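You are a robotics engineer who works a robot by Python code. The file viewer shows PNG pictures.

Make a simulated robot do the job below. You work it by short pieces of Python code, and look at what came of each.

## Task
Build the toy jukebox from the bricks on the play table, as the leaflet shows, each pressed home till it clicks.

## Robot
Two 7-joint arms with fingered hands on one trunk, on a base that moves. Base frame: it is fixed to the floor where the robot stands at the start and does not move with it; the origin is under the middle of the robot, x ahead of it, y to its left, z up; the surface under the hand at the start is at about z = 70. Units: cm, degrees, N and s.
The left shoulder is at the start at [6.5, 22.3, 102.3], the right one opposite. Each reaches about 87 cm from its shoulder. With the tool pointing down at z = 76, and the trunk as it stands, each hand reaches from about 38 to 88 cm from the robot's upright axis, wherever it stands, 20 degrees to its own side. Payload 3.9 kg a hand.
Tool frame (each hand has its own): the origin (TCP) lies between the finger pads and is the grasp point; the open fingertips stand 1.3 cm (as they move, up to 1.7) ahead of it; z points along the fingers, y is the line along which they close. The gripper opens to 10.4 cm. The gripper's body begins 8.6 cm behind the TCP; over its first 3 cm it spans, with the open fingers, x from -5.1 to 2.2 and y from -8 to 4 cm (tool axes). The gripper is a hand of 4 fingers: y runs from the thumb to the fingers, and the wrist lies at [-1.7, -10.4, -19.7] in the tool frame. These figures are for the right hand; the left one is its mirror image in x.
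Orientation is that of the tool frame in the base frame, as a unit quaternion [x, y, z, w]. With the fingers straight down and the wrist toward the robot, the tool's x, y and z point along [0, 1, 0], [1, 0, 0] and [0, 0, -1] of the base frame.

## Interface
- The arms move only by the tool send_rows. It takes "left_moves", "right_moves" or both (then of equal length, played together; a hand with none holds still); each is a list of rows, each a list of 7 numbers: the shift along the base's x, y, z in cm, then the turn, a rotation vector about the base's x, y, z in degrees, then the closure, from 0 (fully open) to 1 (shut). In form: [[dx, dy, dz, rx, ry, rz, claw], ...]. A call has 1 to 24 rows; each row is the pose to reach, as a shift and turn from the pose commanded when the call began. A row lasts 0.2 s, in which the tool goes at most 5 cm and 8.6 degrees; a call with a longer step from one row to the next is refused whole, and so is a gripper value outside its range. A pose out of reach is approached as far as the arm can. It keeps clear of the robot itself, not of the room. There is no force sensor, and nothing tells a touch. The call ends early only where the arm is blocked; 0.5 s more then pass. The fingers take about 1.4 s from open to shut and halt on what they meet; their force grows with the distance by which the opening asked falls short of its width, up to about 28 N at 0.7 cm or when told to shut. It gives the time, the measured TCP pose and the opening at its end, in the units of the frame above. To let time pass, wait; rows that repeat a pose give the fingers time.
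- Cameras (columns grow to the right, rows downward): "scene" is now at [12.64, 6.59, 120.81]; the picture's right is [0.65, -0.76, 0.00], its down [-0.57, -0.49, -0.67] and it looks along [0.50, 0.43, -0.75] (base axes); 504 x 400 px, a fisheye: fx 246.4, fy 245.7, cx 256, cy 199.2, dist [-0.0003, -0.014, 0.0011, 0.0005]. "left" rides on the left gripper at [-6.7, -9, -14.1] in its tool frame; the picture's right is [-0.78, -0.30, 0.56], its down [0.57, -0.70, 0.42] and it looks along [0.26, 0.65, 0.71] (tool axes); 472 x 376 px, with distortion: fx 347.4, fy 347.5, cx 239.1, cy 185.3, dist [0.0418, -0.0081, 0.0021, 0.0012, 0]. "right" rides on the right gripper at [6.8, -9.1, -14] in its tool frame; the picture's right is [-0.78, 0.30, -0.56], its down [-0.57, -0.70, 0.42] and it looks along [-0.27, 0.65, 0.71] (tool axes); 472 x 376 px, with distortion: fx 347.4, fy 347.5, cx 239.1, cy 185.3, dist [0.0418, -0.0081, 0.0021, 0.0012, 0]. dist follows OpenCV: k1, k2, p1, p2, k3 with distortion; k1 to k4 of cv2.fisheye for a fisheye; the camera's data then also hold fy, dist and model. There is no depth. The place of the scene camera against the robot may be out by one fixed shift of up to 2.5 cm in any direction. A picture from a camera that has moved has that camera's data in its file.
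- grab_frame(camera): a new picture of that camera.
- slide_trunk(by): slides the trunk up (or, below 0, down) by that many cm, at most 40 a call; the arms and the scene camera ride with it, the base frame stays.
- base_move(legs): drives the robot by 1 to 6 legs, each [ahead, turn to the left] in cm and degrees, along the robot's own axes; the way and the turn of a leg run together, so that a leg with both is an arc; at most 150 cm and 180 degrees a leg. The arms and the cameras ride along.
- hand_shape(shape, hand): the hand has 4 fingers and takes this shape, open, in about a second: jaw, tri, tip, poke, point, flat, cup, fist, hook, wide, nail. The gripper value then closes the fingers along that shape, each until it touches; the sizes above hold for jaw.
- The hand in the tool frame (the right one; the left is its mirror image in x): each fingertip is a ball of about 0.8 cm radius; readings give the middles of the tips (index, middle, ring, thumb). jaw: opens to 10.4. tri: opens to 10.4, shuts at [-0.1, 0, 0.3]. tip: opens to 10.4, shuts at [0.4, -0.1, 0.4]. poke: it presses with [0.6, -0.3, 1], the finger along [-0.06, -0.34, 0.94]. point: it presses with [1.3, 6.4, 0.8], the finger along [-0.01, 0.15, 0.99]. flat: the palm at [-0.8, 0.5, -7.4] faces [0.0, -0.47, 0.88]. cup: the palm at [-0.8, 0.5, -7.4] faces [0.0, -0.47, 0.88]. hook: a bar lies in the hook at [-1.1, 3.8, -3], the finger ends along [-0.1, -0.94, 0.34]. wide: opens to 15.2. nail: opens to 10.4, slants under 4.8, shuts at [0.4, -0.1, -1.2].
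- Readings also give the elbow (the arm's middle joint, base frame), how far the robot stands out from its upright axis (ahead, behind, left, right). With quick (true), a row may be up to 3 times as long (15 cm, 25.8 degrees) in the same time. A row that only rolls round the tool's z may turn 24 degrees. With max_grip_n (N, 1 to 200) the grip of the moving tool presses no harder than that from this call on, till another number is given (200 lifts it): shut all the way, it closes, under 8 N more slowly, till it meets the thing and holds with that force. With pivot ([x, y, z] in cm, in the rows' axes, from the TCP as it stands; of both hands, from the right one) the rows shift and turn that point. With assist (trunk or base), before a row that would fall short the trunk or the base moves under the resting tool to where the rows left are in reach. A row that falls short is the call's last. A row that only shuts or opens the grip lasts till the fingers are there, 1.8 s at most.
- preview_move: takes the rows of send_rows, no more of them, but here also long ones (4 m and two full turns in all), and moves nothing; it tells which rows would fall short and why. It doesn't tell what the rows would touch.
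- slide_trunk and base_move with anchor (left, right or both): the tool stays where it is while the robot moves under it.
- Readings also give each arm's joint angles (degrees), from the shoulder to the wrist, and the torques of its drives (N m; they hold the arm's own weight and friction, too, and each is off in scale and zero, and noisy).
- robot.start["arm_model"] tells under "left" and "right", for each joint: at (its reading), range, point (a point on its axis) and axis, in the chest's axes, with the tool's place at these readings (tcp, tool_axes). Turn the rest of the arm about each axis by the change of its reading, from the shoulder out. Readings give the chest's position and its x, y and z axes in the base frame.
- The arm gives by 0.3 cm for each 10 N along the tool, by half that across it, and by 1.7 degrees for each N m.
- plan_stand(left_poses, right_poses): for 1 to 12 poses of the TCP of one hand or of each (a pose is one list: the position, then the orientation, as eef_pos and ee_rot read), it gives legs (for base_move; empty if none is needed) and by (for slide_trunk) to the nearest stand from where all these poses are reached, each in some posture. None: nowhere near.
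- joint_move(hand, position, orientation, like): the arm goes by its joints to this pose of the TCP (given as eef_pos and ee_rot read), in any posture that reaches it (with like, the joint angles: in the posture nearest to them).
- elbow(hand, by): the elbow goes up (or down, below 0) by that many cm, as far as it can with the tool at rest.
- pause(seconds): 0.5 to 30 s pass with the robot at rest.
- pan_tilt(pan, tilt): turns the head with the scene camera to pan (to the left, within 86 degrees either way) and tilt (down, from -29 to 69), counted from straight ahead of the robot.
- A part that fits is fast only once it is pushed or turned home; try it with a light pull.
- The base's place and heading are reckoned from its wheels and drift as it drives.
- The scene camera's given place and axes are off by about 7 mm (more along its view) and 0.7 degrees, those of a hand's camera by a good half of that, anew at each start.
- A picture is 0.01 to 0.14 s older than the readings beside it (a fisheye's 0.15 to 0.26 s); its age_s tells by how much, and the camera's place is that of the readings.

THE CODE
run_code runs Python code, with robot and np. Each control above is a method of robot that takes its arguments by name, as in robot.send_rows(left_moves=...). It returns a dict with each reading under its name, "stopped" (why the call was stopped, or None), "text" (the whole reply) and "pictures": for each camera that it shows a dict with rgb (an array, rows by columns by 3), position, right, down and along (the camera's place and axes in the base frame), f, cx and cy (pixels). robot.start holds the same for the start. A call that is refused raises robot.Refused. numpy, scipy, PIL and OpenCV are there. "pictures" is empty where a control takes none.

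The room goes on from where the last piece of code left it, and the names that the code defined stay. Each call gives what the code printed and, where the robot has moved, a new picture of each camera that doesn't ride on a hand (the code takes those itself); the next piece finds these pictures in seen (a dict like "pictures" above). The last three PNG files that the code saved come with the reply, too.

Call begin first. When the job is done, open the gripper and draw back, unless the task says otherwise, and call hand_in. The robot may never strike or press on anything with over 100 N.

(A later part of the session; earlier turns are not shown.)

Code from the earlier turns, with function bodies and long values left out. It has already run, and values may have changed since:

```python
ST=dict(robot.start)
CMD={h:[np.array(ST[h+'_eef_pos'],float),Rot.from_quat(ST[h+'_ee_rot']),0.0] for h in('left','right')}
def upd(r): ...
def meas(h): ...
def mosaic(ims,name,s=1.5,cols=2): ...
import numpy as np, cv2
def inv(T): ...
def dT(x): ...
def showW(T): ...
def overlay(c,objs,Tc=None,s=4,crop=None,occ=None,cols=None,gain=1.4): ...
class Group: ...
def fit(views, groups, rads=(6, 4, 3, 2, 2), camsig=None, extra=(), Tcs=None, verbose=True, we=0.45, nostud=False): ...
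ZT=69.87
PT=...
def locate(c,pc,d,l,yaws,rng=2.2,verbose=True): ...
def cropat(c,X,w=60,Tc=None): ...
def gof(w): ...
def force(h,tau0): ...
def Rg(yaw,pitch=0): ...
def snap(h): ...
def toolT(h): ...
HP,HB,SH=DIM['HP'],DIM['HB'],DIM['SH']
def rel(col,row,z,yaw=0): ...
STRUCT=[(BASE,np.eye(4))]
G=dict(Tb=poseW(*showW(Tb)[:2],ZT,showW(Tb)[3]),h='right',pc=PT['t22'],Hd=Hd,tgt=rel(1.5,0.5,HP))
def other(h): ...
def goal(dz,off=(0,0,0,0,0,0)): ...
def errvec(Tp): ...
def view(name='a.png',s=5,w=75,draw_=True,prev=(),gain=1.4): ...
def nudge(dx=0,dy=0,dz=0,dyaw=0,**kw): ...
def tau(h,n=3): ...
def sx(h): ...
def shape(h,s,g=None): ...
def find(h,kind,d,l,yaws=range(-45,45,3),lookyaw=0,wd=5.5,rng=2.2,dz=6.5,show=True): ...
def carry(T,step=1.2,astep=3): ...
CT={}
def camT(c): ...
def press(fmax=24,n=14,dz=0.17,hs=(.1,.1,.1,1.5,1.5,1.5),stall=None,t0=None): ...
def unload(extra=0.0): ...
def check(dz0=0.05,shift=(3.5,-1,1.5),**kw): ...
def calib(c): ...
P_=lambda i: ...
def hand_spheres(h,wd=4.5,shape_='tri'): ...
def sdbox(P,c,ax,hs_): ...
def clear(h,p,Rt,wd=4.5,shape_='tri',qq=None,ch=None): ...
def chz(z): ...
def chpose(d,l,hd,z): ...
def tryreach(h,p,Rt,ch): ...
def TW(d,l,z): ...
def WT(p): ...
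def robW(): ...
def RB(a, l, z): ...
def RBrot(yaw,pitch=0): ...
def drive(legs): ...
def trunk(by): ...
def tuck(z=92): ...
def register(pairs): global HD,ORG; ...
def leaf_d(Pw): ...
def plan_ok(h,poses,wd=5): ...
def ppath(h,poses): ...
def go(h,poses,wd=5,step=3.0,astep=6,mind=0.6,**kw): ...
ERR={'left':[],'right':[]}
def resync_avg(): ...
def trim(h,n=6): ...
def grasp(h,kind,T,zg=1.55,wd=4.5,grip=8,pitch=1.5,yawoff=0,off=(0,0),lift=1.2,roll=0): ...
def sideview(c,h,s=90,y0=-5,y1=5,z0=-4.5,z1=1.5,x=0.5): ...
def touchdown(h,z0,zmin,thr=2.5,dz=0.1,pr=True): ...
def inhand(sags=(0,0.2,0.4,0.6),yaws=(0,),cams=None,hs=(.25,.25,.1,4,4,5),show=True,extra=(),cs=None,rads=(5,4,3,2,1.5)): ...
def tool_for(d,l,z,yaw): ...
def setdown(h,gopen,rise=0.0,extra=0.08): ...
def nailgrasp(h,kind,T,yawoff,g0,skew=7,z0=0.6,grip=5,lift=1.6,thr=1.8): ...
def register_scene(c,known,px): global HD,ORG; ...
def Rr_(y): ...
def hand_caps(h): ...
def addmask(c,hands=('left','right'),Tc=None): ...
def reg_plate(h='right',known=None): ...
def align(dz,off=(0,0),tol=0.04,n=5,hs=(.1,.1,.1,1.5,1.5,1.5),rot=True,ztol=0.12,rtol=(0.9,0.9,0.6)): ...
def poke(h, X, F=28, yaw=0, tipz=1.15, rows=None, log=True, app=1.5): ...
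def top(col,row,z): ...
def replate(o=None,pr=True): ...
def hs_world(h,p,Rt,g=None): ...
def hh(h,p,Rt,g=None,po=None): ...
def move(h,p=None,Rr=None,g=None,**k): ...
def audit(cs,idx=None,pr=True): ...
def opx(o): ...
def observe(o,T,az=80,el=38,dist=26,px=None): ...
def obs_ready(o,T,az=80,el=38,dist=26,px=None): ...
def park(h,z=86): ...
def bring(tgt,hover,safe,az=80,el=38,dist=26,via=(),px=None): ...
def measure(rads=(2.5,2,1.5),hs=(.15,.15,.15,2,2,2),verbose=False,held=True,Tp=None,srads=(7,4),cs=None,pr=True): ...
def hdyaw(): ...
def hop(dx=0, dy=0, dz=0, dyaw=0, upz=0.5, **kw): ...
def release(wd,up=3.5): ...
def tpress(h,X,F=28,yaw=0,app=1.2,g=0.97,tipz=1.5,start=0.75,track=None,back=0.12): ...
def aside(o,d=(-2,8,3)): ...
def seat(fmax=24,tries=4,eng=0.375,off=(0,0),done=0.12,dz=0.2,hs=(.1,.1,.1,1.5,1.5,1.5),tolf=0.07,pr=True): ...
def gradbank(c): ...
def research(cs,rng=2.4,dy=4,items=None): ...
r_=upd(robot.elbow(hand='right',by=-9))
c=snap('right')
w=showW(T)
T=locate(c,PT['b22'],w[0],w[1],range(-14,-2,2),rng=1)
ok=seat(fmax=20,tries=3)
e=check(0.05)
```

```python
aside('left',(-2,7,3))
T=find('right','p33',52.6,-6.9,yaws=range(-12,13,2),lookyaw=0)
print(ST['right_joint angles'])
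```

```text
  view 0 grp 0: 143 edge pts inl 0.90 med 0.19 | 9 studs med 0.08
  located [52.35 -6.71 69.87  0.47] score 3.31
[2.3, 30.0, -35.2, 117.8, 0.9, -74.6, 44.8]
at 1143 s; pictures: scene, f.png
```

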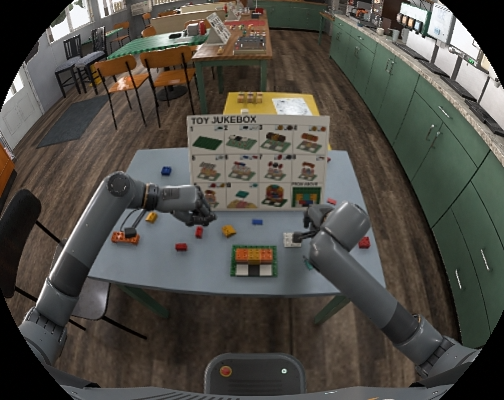

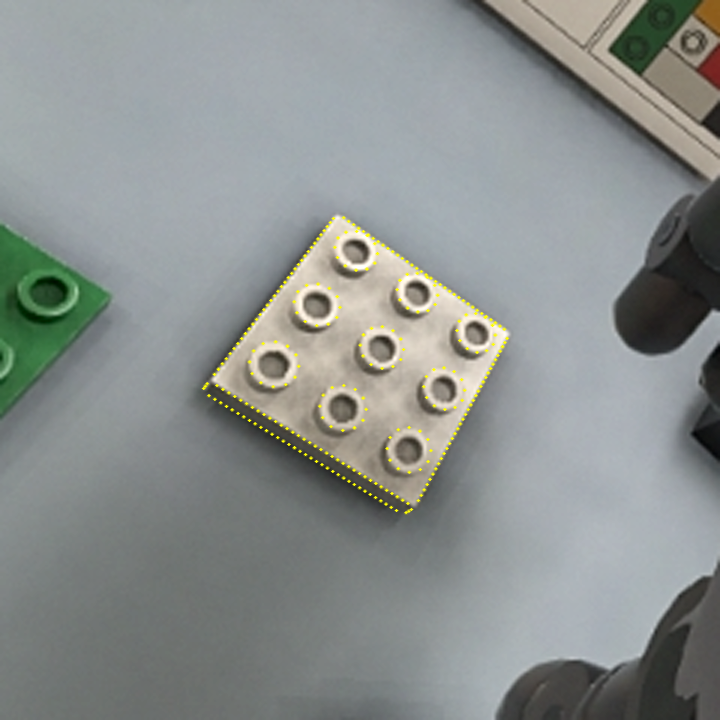

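```python
shape('right','nail')
nailgrasp('right','p33',T,0,0.515,skew=8,z0=0.4)
inhand(sags=(-0.2,0,0.2),hs=(.25,.25,.15,5,8,5))
print(G['Hd'][:3,3],showW(toolT('right')@G['Hd']),ST['right_joint angles'])
```

```text
clear [4.8 4. ]
preview: every row is in reach
touch ['0.30/0.51/-0.1', '0.20/0.33/-0.0', '0.10/0.14/0.3', '0.00/0.06/0.5', '-0.10/0.06/0.5', '-0.20/0.01/-2.7']
closed 4.11 z -0.06 [ 0.4  0.1 -2.5]
lifted 4.06 [0.93, 2.72, -1.22] [-0.02, -2.93, -1.3]
  start 0 0 score 95 [ 0.27 -0.01  0.04] [ 0.14 -7.49 -6.9 ]
  start 0.2 0 score 74 [0.26 0.08 0.25] [-1.4  -4.96 -8.46]
  start -0.2 0 score 23 [ 0.43 -0.01 -0.14] [ 1.51 -2.76 -4.14]
[ 0.27 -0.01  0.04] [52.26 -6.91 71.32  0.14 -7.49 -6.85] [7.3, 21.2, -40.7, 100.6, -8.7, -70.3, 55.9]
at 1155 s; pictures: scene, h.png
```

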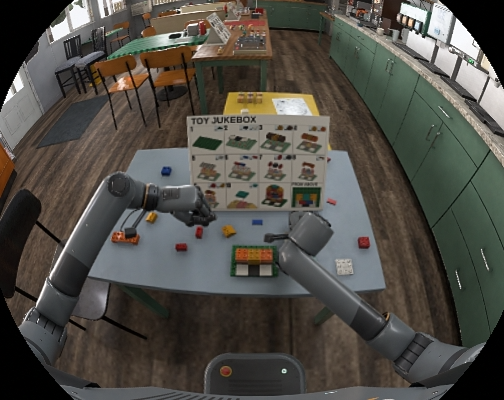

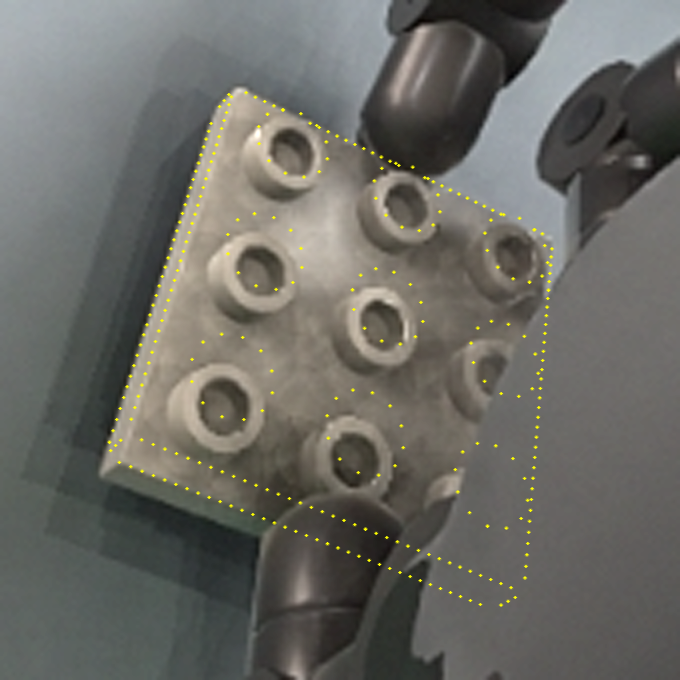

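```python
def inhand2(Hd0,cs=None,n=24,sig=(.2,.2,.2,3,6,3),hs=(.3,.3,.3,6,10,5),show=True,seed=0,w=85):
    h=G['h'];cs=cs or [snap(h)];Tt=camT(cs[0])@inv(CT[h]);rs=np.random.RandomState(seed);best=[]
    for k in range(n):
        T0=Tt@Hd0@dT(rs.randn(6)*np.array(sig)*(k>0))
        g=Group([(G['pc'],np.eye(4))],T0,hs)
        r=fit(cs,[g],rads=(6,4,3,2,1.5),camsig=[[0]*6 if c['cam']==h else [.08,.08,.08,.2,.2,.2] for c in cs],verbose=False)
        best.append((sum(i[2]*i[3]+8*i[5] for i in r['info']),k,g.T,r))
    best.sort(key=lambda x:-x[0])
    for sc,k,T,r in best[:4]: print('  score',round(sc),(inv(Tt)@T)[:3,3],showW(T)[2:])
    sc,k,T,r=best[0];G['Hd']=inv(Tt)@T
    if show: mosaic([overlay(c,[(G['pc'],T)],Tc=Tc,s=4,crop=cropat(c,T[:3,3],w)) for c,Tc in zip(cs,r['Tc'])],'h.png',1,len(cs))
Tl=T.copy();Tl[2,3]+=1.45
inhand2(inv(toolT('right'))@Tl)
```

```text
score 157 [0.22 0.02 0.31] [71.04  2.   -0.1  -2.81]
  score 157 [0.22 0.02 0.32] [71.03  2.02 -0.04 -2.75]
  score 155 [0.22 0.   0.28] [71.07  1.89 -0.39 -2.98]
  score 155 [0.22 0.01 0.29] [71.06  1.94 -0.24 -2.92]
at 1155 s; pictures: h.png
```

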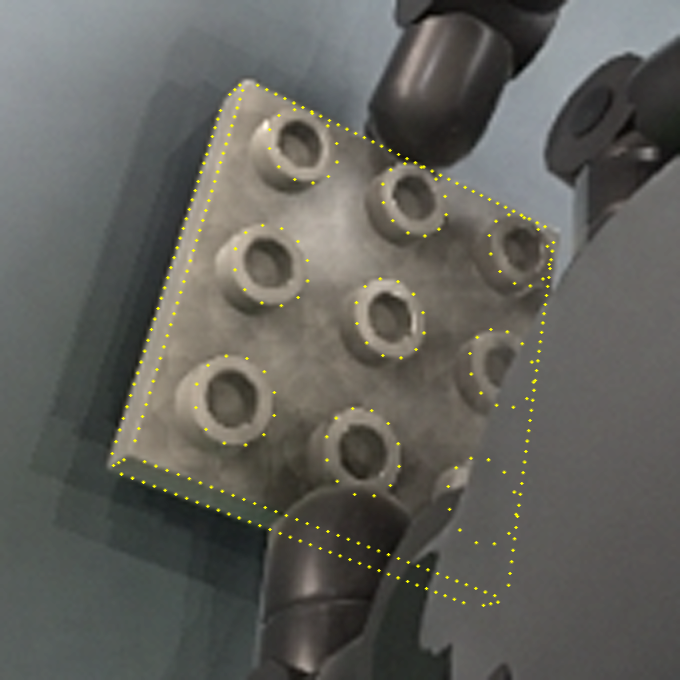

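```python
bring(rel(2,2,HP+2*HB),hover=1.7,safe=7.2)
view(w=85,s=4)
```

```text
preview: every row is in reach
right at [45.06  6.69 77.44] q [ 14.  12. -58. 107. -14. -91.  71.] elbow [ 16. -21.  90.] min clear 9.3 arm clear 14.8
opening 4.0
err [-0.18 -0.02  1.92 -0.98 -2.87 -0.99] | inl [(507, 0.78, 7), (127, 1.0, 5), (564, 0.77, 12), (116, 0.89, 7)] | plate [45.87  4.46 -0.8 ] | Hd [ 0.27 -0.08  0.26]
err [-0.18 -0.03  1.93 -0.94 -2.97 -1.01] | inl [(523, 0.76, 7), (127, 1.0, 5), (564, 0.76, 12), (117, 0.89, 7)] | plate [45.86  4.45 -0.79] | Hd [ 0.26 -0.07  0.28]
at 1162 s; pictures: scene, a.png
```

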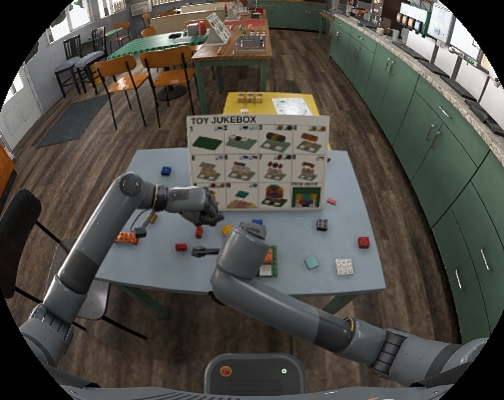

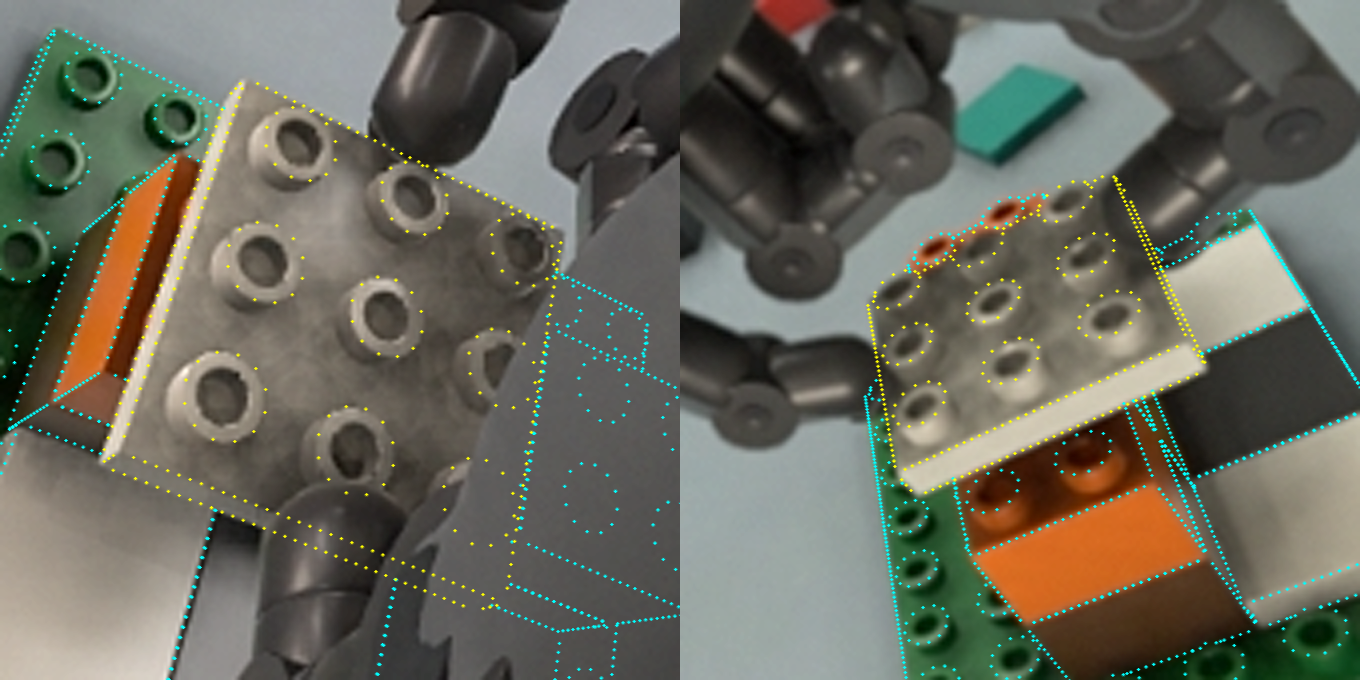

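```python
am=robot.start['arm_model']['right'];print([j['range'] for j in (am['joints'] if isinstance(am,dict) and 'joints' in am else am)] if True else 0)
align(1.2,tol=0.06,hs=(.12,.12,.12,2,2,2),n=3)
align(0.68,tol=0.035,n=4,hs=(.1,.1,.1,1.5,2,1.5),rtol=(0.9,1.2,0.5))
print(ST['right_joint angles'],ST['right_opening']);view(w=85,s=4)
```

```text
Traceback (most recent call last):
  File "code145", line 2, in <module>
    am=robot.start['arm_model']['right'];print([j['range'] for j in (am['joints'] if isinstance(am,dict) and 'joints' in am else am)] if True else 0)
                                                ~^^^^^^^^^
TypeError: string indices must be integers, not 'str'
at 1162 s; pictures: none, as the robot has not moved
```

```python
print(robot.start['arm_model']['right'].get('range'))
align(1.2,tol=0.06,hs=(.12,.12,.12,2,2,2),n=3)
align(0.68,tol=0.035,n=4,hs=(.1,.1,.1,1.5,2,1.5),rtol=(0.9,1.2,0.5))
print(ST['right_joint angles'],ST['right_opening']);view(w=85,s=4)
```

```text
[[-66.0, 170.0], [-23.0, 147.0], [-147.0, 147.0], [2.0, 144.0], [-164.0, 164.0], [-115.0, 115.0], [-172.0, 172.0]]
err [-0.11 -0.07  1.22 -0.58 -0.4  -0.2 ] | inl [(364, 0.93, 6), (127, 1.0, 5), (529, 0.81, 11), (120, 0.88, 5)] | plate [45.87  4.44 -0.75] | Hd [ 0.28 -0.1   0.21]
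err [ 0.02 -0.03  1.19 -0.41 -0.5  -0.14] | inl [(368, 0.92, 6), (127, 1.0, 5), (538, 0.78, 11), (117, 0.89, 8)] | plate [45.78  4.45 -0.83] | Hd [ 0.27 -0.09  0.24]
err [ 0.04  0.08  0.76 -2.04 -0.94  0.49] | inl [(407, 0.92, 6), (130, 0.98, 5), (500, 0.82, 10), (120, 0.83, 7)] | plate [45.8   4.45 -0.79] | Hd [ 0.25 -0.01  0.23]
err [ 0.    0.01  0.73 -0.67 -1.02  0.38] | inl [(460, 0.91, 6), (129, 0.96, 5), (504, 0.82, 10), (124, 0.94, 5)] | plate [45.9   4.42 -0.76] | Hd [ 0.25 -0.02  0.21]
[11.3, 15.2, -58.7, 106.2, -15.9, -83.6, 74.2] 4.01
at 1165 s; pictures: scene, a.png
```

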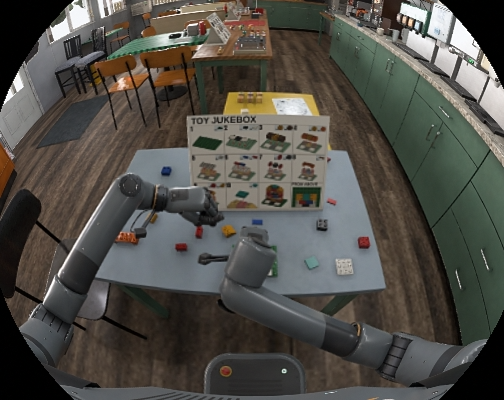

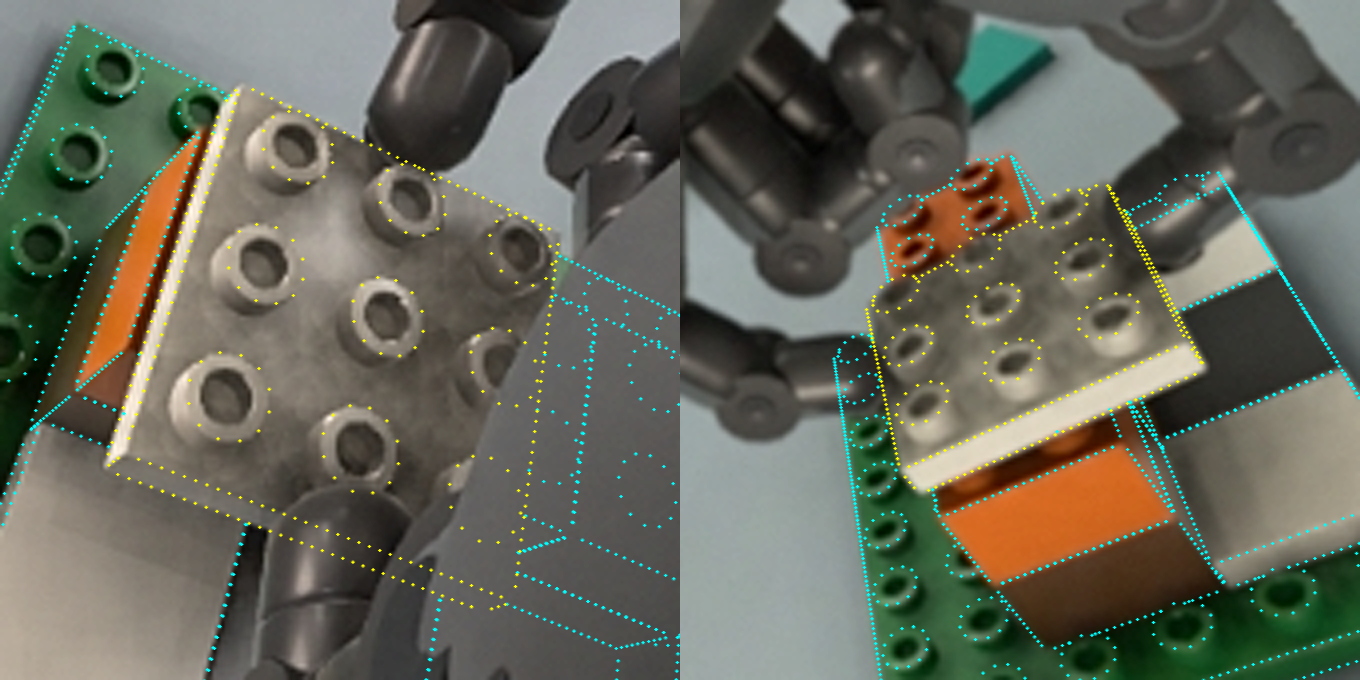

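```python
def touch(fl=2.0,n=7,dz=0.13,hs=(.1,.1,.1,1.5,2,1.5),zmin=0.3,t0=None):
    h=G['h'];k=len(ERR[h]);t0=tau(h,2) if t0 is None else t0;G['tau0']=t0;e=errvec(G['Tp'])
    for i in range(n):
        nudge(dz=-max(dz,e[2]-0.5));F=force(h,t0);e=measure(hs=hs,pr=False);print('  e',e,'F',F.round(1),'Hd',G['Hd'][:3,3],'op',ST[h+'_opening'])
        if F[2]<-fl or e[2]<zmin: break
    del ERR[h][k:];return e
e=touch();view(w=85,s=4)
```

```text
e [-0.01 -0.04  0.54 -0.83 -0.89  0.29] F [-0.  -0.  -0.2] Hd [ 0.26 -0.04  0.18] op 4.01
  e [-0.   -0.03  0.45 -0.7  -0.45  0.29] F [-0.8  0.3  0.5] Hd [ 0.26 -0.03  0.18] op 4.04
  e [ 0.    0.01  0.38 -0.77  0.14 -0.15] F [ 0.8  1.  -1.9] Hd [ 0.27 -0.03  0.17] op 4.04
  e [ 0.    0.01  0.35 -0.53  0.2  -0.13] F [ 0.7  1.1 -3.9] Hd [ 0.27 -0.03  0.15] op 4.04
at 1168 s; pictures: scene, a.png
```

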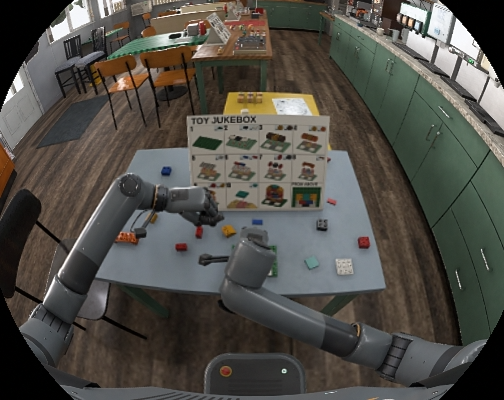

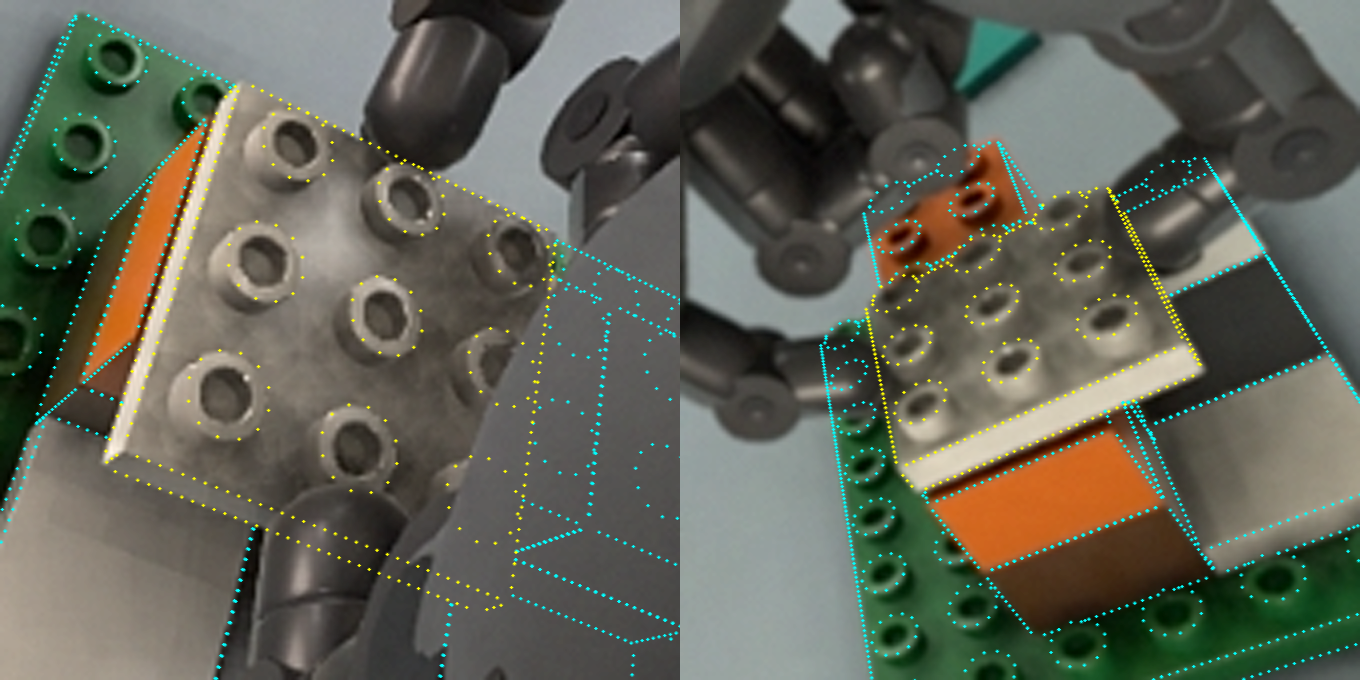

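```python
h='right';n=len(ERR[h])
nudge(dz=0.15);print(force(h,G['tau0']).round(1))
move(h,g=0.47,quiet=True,hold=2,max_grip_n=200);del ERR[h][n:]
move(h,CMD[h][0]+[0,0,1.5],quiet=True,step=0.4);move(h,CMD[h][0]+[0,0,3],quiet=True,step=1,hold=1)
e=measure(Tp=goal(0.35),held=False);view(w=85,s=4)
```

```text
[-0.7  0.4 -0.5]
err [ 0.01  0.01  0.32 -0.54  0.54  0.04] | inl [(453, 0.87, 10), (180, 0.96, 8), (572, 0.8, 16), (149, 0.89, 9)] | plate [45.82  4.5  -0.48] | Hd [ 0.27 -0.03  0.15]
at 1173 s; pictures: scene, a.png
```

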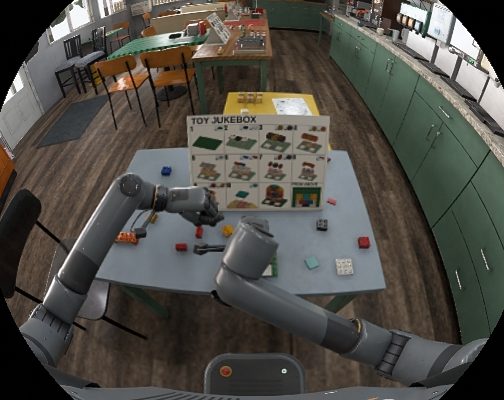

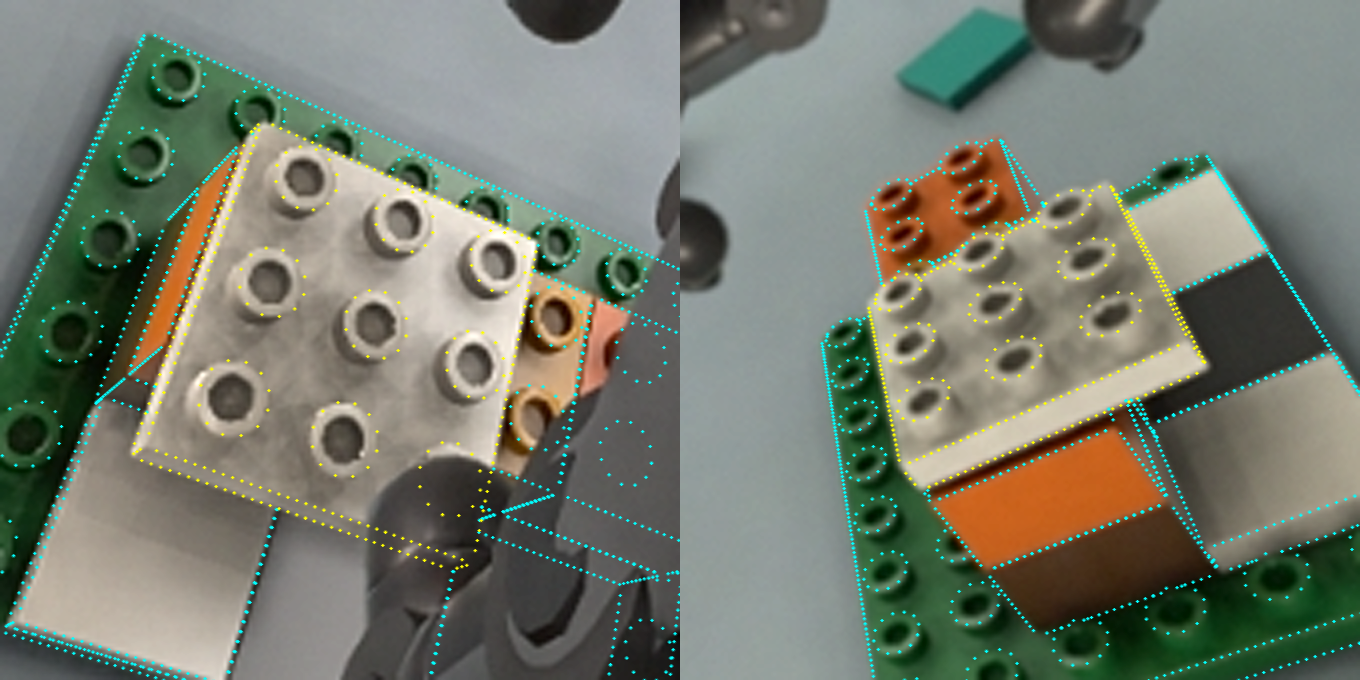

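```python
move('right',CMD['right'][0]+[0,0,1.5],quiet=True)
print('hh',hh('right',CMD['right'][0],CMD['right'][1],0.0))
aside('left',(0,3,1))
tpress('right',top(2,2.55,2*HP+2*HB),F=26,start=1.05)
def check(dz0=0.05,shift=(3.5,-1,1.5),**kw):
    h=G['h'];move(h,CMD[h][0]+[0,0,shift[2]],quiet=True)
    move(h,CMD[h][0]+G['Tb'][:3,:3]@(np.array([shift[0],shift[1],0])*[sx(h),1,1]),g=gof(6),quiet=True,hold=1)
    cs=[snap(h),snap(other(h))];research(cs,rng=1.6,dy=3,items=STRUCT+[(G['pc'],G['tgt'])])
    e=measure(Tp=goal(dz0),held=False,cs=cs);view(draw_=False,w=kw.get('w',60),s=kw.get('s',6));return e
e=check(0.05,w=80,s=4)
```

```text
hh 4.735807776190917
tpress [-2.4  0.1  5.1] 0.82@1 0.68@2 0.50@5 0.48@7 0.42@12 0.38@15 0.29@19 0.21@21 0.17@25 0.17@30 F [ -0.7   3.1 -30.1]
plate [45.77  4.44 -0.5 ] was [45.82  4.5  -0.48] score 5.26 [(774, 0.84, 24), (666, 0.82, 26)]
err [ 0.01 -0.01 -0.02  0.15  0.69 -0.11] | inl [(610, 0.86, 15), (141, 0.99, 9), (542, 0.81, 17), (122, 0.98, 9)] | plate [45.79  4.52 -0.52] | Hd [ 0.27 -0.03  0.15]
at 1192 s; pictures: scene, a.png
```

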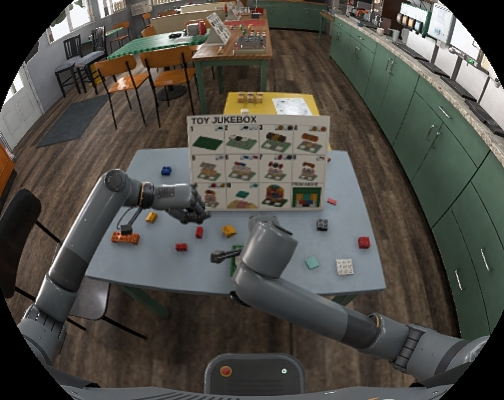

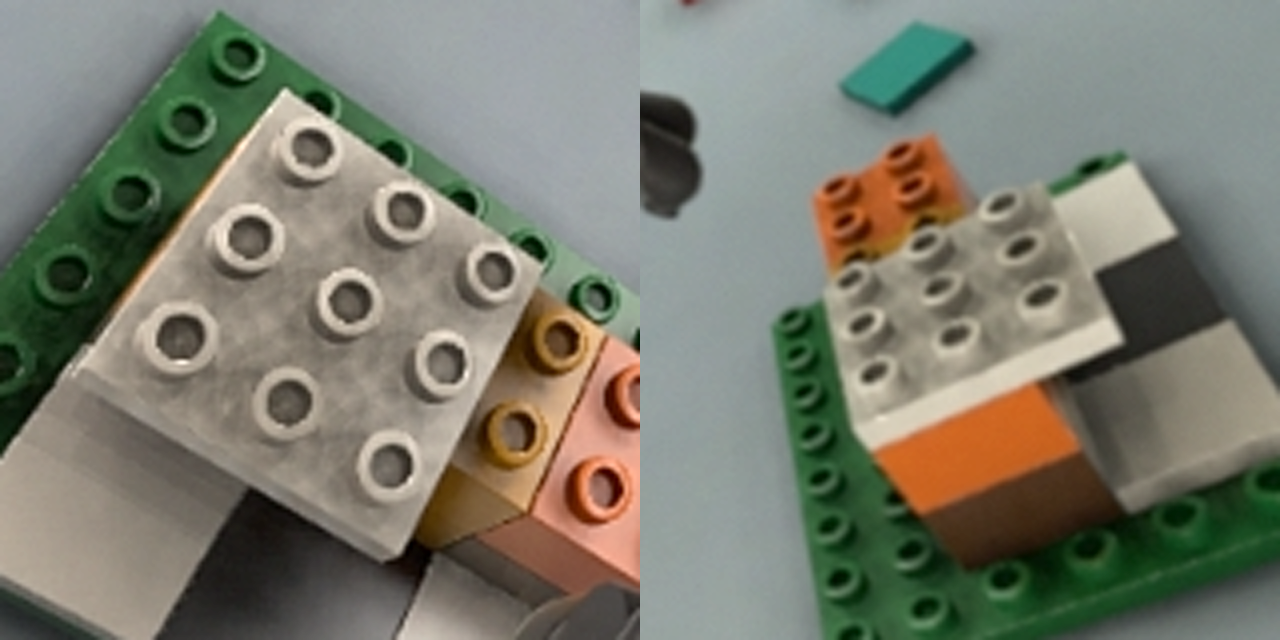

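```python
STRUCT.append((PT['p33'],rel(2,2,HP+2*HB)))
T=find('right','p33',42.9,-21.3,yaws=range(-12,13,2),lookyaw=0)
print(ST['right_joint angles'],WT(ST['right_elbow']))
```

```text
view 0 grp 0: 142 edge pts inl 0.89 med 0.20 | 9 studs med 0.10
  located [ 42.91 -21.3   69.87  -1.52] score 3.29
[-26.4, 56.8, -18.0, 133.2, 11.6, -54.7, 46.7] [ -1.53 -41.08 101.74]
at 1195 s; pictures: scene, f.png
```

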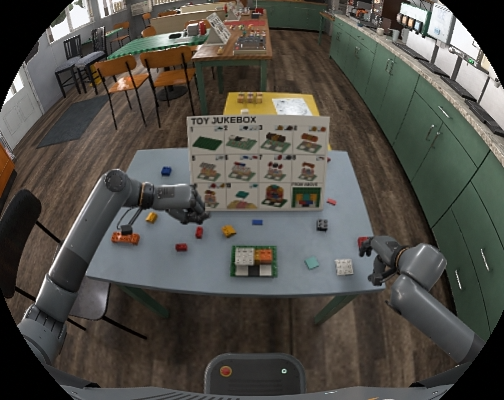

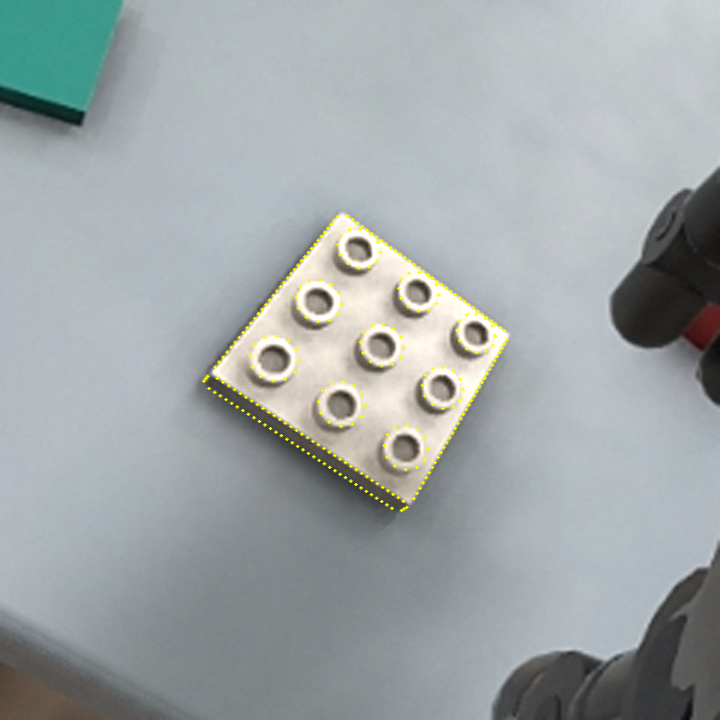

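```python
shape('right','nail')
nailgrasp('right','p33',T,0,0.515,skew=8,z0=0.4)
Tl=T.copy();Tl[2,3]+=1.3
inhand2(inv(toolT('right'))@Tl)
print(ST['right_joint angles'])
```

```text
clear [14.  4.]
preview: every row is in reach
touch ['0.30/0.33/0.4', '0.20/0.32/-0.9', '0.10/0.06/-0.1', '0.00/0.06/-1.2', '-0.10/0.04/-2.5']
closed 4.04 z 0.06 [-0.3 -0.1 -1.9]
lifted 4.06 [0.97, 2.66, -1.2] [0.06, -2.94, -1.25]
  score 168 [ 0.32 -0.    0.26] [71.13 -0.97 -0.39 -6.63]
  score 168 [ 0.32 -0.    0.26] [71.13 -0.96 -0.36 -6.62]
  score 168 [ 0.32 -0.    0.26] [71.13 -0.97 -0.38 -6.64]
  score 168 [ 0.32 -0.01  0.25] [71.13 -0.99 -0.47 -6.68]
[-16.1, 42.4, -29.2, 119.9, -2.4, -59.5, 54.9]
at 1206 s; pictures: scene, h.png
```

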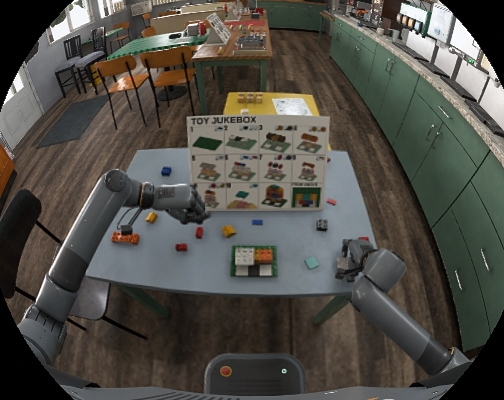

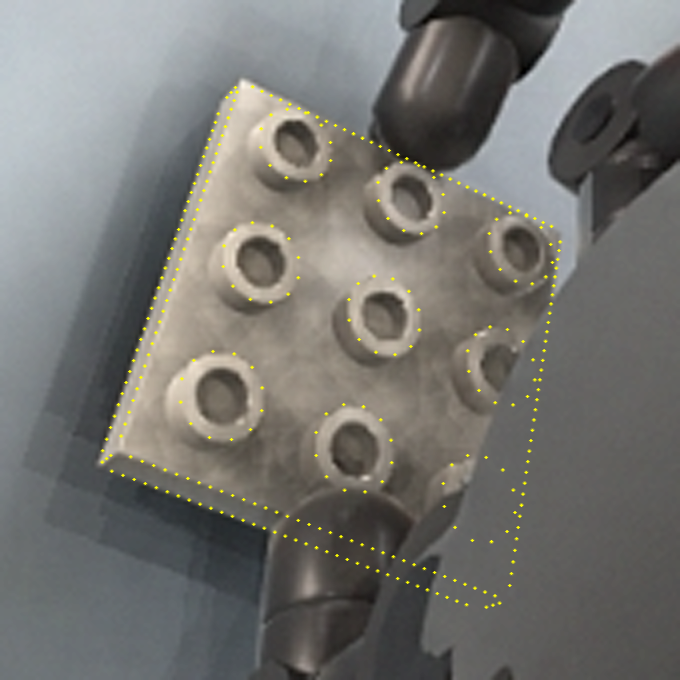

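```python
bring(rel(5,2,HP+2*HB),hover=1.8,safe=7.2)
align(1.2,off=(0.08,0),tol=0.06,hs=(.12,.12,.12,2,2,2),n=4)
print(ST['right_joint angles'],ST['right_opening']);view(w=85,s=4)
```

```text
preview: every row is in reach
right at [44.89  1.89 77.18] q [  5.  18. -51. 115. -12. -84.  66.] elbow [ 12. -25.  89.] min clear 14.8 arm clear 14.8
opening 4.06
err [-0.04 -0.08  1.93 -1.58  0.43  0.38] | inl [(501, 0.86, 12), (128, 0.98, 6), (626, 0.82, 20), (119, 0.95, 6)] | plate [45.8   4.52 -0.43] | Hd [ 0.34 -0.06  0.17]
err [-0.04 -0.08  1.93 -1.6   0.44  0.36] | inl [(501, 0.85, 12), (128, 0.98, 6), (626, 0.81, 20), (119, 0.95, 6)] | plate [45.79  4.52 -0.43] | Hd [ 0.34 -0.07  0.17]
err [ 0.13 -0.06  1.2  -0.32  0.56  0.46] | inl [(587, 0.9, 10), (130, 0.98, 6), (604, 0.82, 21), (103, 0.98, 7)] | plate [45.8   4.49 -0.49] | Hd [ 0.34 -0.07  0.16]
[4.6, 20.0, -52.1, 113.5, -14.1, -80.2, 67.7] 4.06
at 1215 s; pictures: scene, a.png
```

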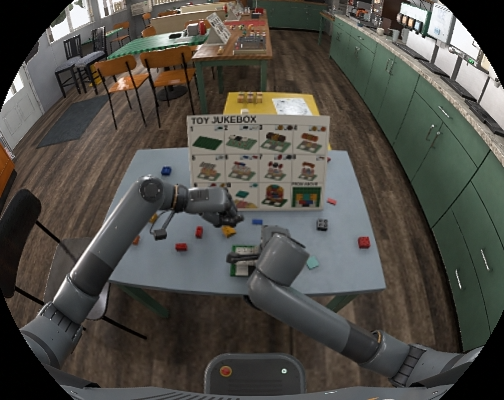

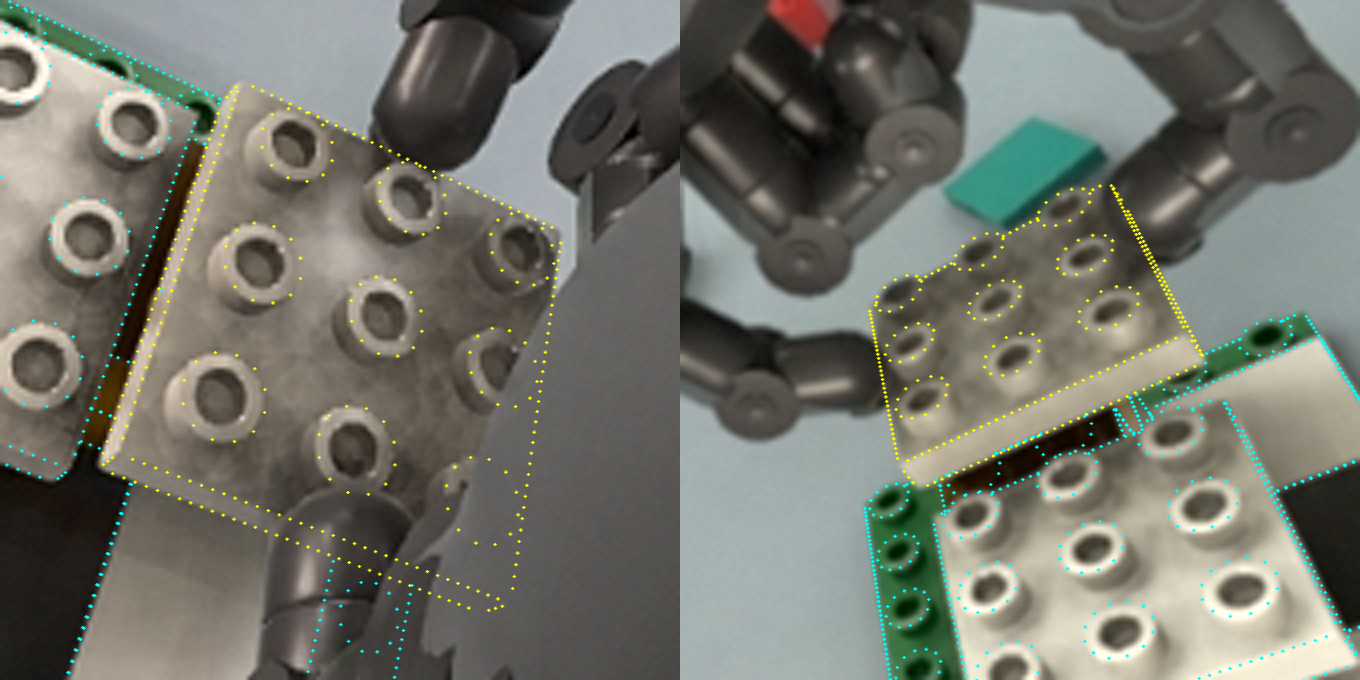

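```python
align(0.72,off=(0.04,0.015),tol=0.03,n=5,hs=(.1,.1,.1,1.5,2,1.5),rtol=(0.9,1.2,0.4))
e=touch(fl=2.5);view(w=85,s=4)
```

```text
err [-0.01 -0.04  0.79 -0.2   0.93  0.51] | inl [(581, 0.81, 11), (129, 0.91, 6), (542, 0.8, 21), (94, 0.9, 7)] | plate [45.82  4.54 -0.47] | Hd [ 0.34 -0.07  0.17]
err [ 0.   -0.02  0.76 -0.24  0.67 -0.02] | inl [(569, 0.79, 10), (129, 0.88, 6), (542, 0.82, 21), (119, 0.87, 7)] | plate [45.81  4.54 -0.51] | Hd [ 0.34 -0.06  0.17]
err [ 0.08 -0.01  0.75 -0.13  0.85 -0.11] | inl [(582, 0.89, 10), (129, 0.83, 6), (547, 0.8, 21), (118, 0.9, 7)] | plate [45.79  4.5  -0.5 ] | Hd [ 0.34 -0.07  0.17]
err [ 0.    0.02  0.68 -0.25 -1.14 -0.37] | inl [(574, 0.87, 10), (124, 0.88, 6), (531, 0.79, 21), (94, 0.82, 8)] | plate [45.78  4.54 -0.51] | Hd [ 0.32 -0.05  0.2 ]
err [ 0.07  0.02  0.75 -0.4  -1.26 -0.49] | inl [(577, 0.88, 10), (119, 0.87, 6), (552, 0.8, 21), (96, 0.73, 6)] | plate [45.84  4.54 -0.47] | Hd [ 0.32 -0.05  0.2 ]
  e [ 0.04  0.07  0.47 -0.21 -0.96 -0.34] F [ 0.1  0.2 -0.1] Hd [ 0.33 -0.05  0.19] op 4.06
  e [ 0.03  0.08  0.39 -0.18 -0.7  -0.25] F [ 0.   0.  -0.2] Hd [ 0.33 -0.05  0.2 ] op 4.06
  e [ 0.05  0.01  0.33 -0.15 -0.29 -0.23] F [ 0.5  0.4 -1.9] Hd [ 0.33 -0.06  0.18] op 4.06
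  e [ 0.04  0.    0.32  0.18 -0.1  -0.19] F [ 1.2  0.8 -4.2] Hd [ 0.34 -0.07  0.15] op 4.04
at 1222 s; pictures: scene, a.png
```

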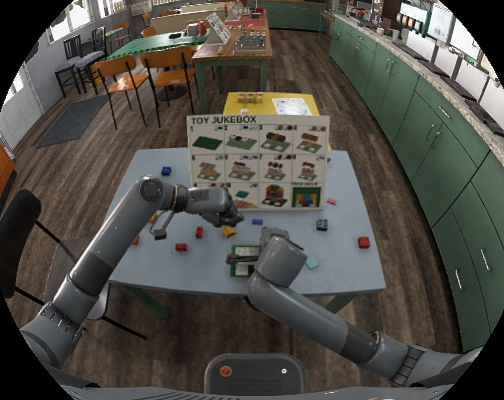

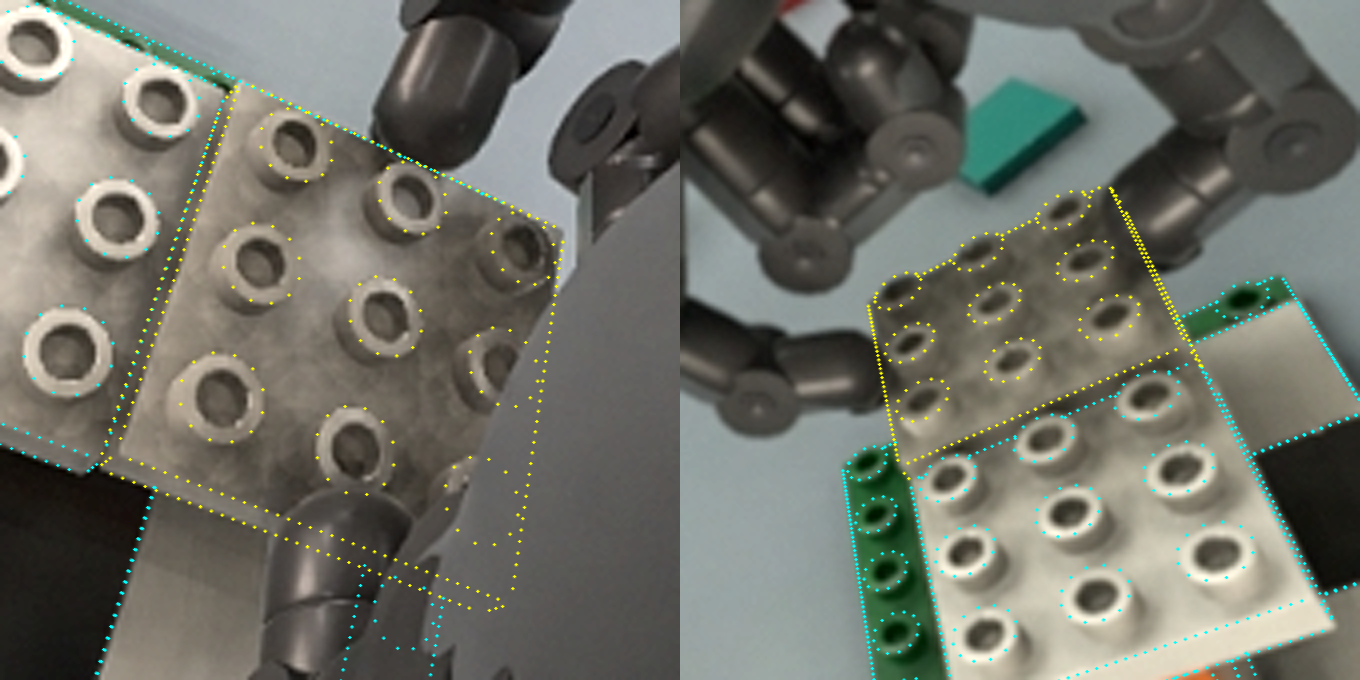

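```python
h='right';n=len(ERR[h])
nudge(dz=0.15);print(force(h,G['tau0']).round(1))
move(h,g=0.47,quiet=True,hold=2,max_grip_n=200);del ERR[h][n:]
move(h,CMD[h][0]+[0,0,1.5],quiet=True,step=0.4);move(h,CMD[h][0]+[0,0,3],quiet=True,step=1,hold=1)
e=measure(Tp=goal(0.35),held=False)
assert e[2]<0.37 and np.abs(e[:2]).max()<0.07 and np.abs(e[3:]).max()<1.5
move('right',CMD['right'][0]+[0,0,1.5],quiet=True)
aside('left',(0,3,1))
tpress('right',top(5,2.55,2*HP+2*HB),F=26,start=1.05)
e=check(0.05,w=80,s=4)
```

```text
[-0.4  0.1 -0.6]
err [ 0.03  0.    0.32 -0.15  0.06 -0.07] | inl [(534, 0.81, 16), (162, 0.92, 8), (540, 0.82, 21), (125, 0.97, 9)] | plate [45.87  4.54 -0.44] | Hd [ 0.34 -0.07  0.15]
tpress [2.4 0.1 5.1] 0.72@0 0.68@1 0.55@4 0.51@9 0.36@11 0.11@12 0.01@14 -0.00@19 0.06@22 0.06@26 F [  5.2   2.7 -26.5]
plate [45.76  4.1   2.64] was [45.87  4.54 -0.44] score 4.86 [(734, 0.89, 19), (619, 0.83, 31)]
err [ 0.02  0.01 -0.01  0.49 -0.31  0.09] | inl [(592, 0.91, 10), (176, 0.91, 9), (538, 0.75, 21), (65, 0.94, 9)] | plate [45.76  4.15  2.62] | Hd [ 0.34 -0.07  0.15]
at 1245 s; pictures: scene, a.png
```

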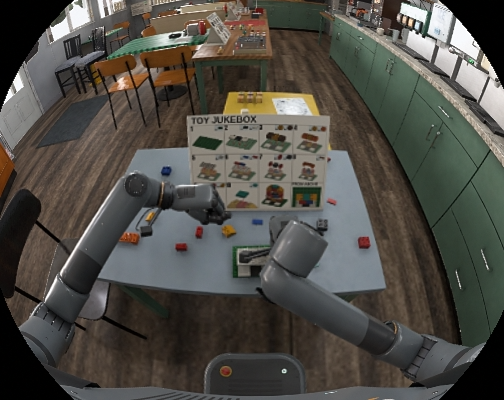

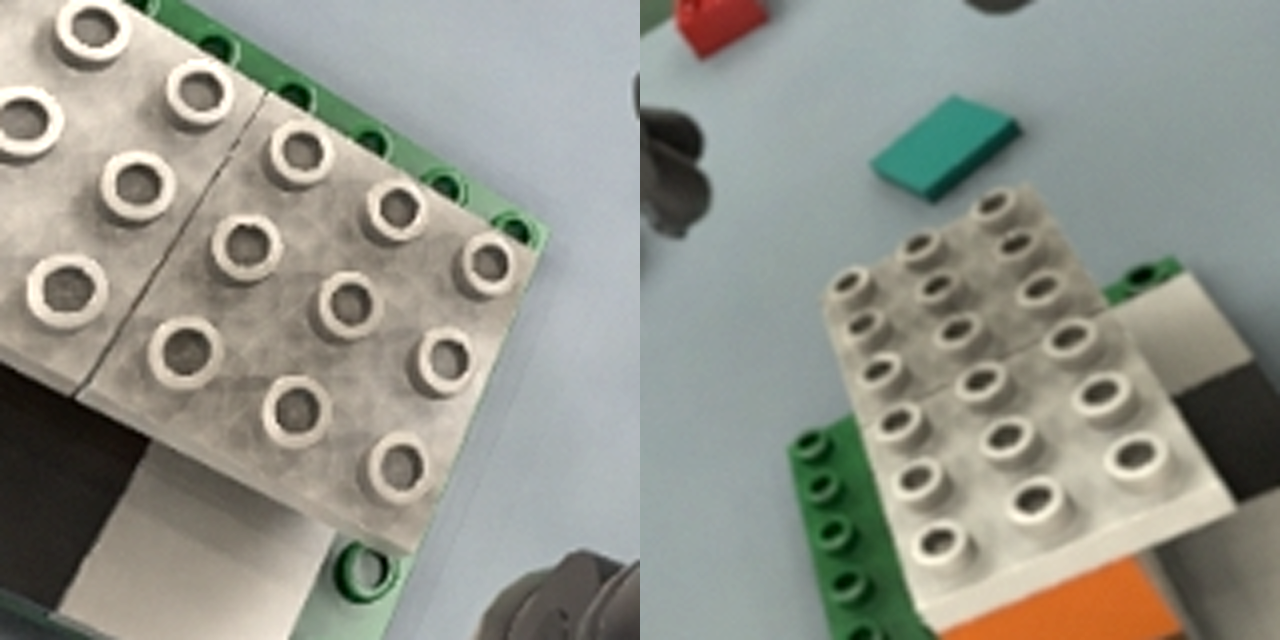

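```python
STRUCT.append((PT['p33'],rel(5,2,HP+2*HB)))
for wd in (2.6,3.2):
    for yaw in (0,-15,15,90):
        print(wd,yaw,'blue R',np.round(clear('right',TW(59,3.5,ZT+1.5),Rg(yaw),wd)[:2],1),'L',np.round(clear('left',TW(59,3.5,ZT+1.5),Rg(-yaw),wd)[:2],1))
print(ST['left_joint angles'],WT(meas('left')[0]))
```

```text
2.6 0 blue R [0.5 4. ] L [0.5 4. ]
2.6 -15 blue R [0.4 1. ] L [0.4 1. ]
2.6 15 blue R [ 0.3 10. ] L [ 0.3 10. ]
2.6 90 blue R [ 1.9 29. ] L [ 1.9 29. ]
3.2 0 blue R [0.2 4. ] L [0.2 4. ]
3.2 -15 blue R [0.1 1. ] L [0.1 1. ]
3.2 15 blue R [ 0.1 10. ] L [ 0.1 10. ]
3.2 90 blue R [ 1.9 29. ] L [ 1.9 29. ]
[12.8, 37.0, -19.4, 108.0, 87.7, -62.8, -53.8] [51.07 12.87 82.89]
at 1245 s; pictures: none, as the robot has not moved
```

```python
park('left')
T=find('right','t12',59,3.5,yaws=range(-20,21,3),lookyaw=10,wd=3,dz=7)
print(ST['right_joint angles'])
for pt in (0,5,-5):
    print(pt,clear('right',T[:3,3]+[0,0,2.1],Rg(0,pt),0.4),Rg(0,pt).apply([0,0,1]))
```

```text
view 0 grp 0: 92 edge pts inl 0.86 med 0.15 | 0 studs med 0.00
  located [58.88  3.43 69.87 -1.23] score 3.25
[21.9, 22.6, -43.7, 100.5, 7.4, -72.2, 43.4]
0 (np.float64(1.8170730899660539), np.int64(13), np.float64(7.799999999999997)) [ 0.  0. -1.]
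5 (np.float64(1.9838361356028977), np.int64(10), np.float64(7.789996354695873)) [ 0.09  0.02 -1.  ]
-5 (np.float64(1.4550404189055692), np.int64(4), np.float64(7.737702909047286)) [-0.09 -0.02 -1.  ]
at 1250 s; pictures: scene, f.png
```

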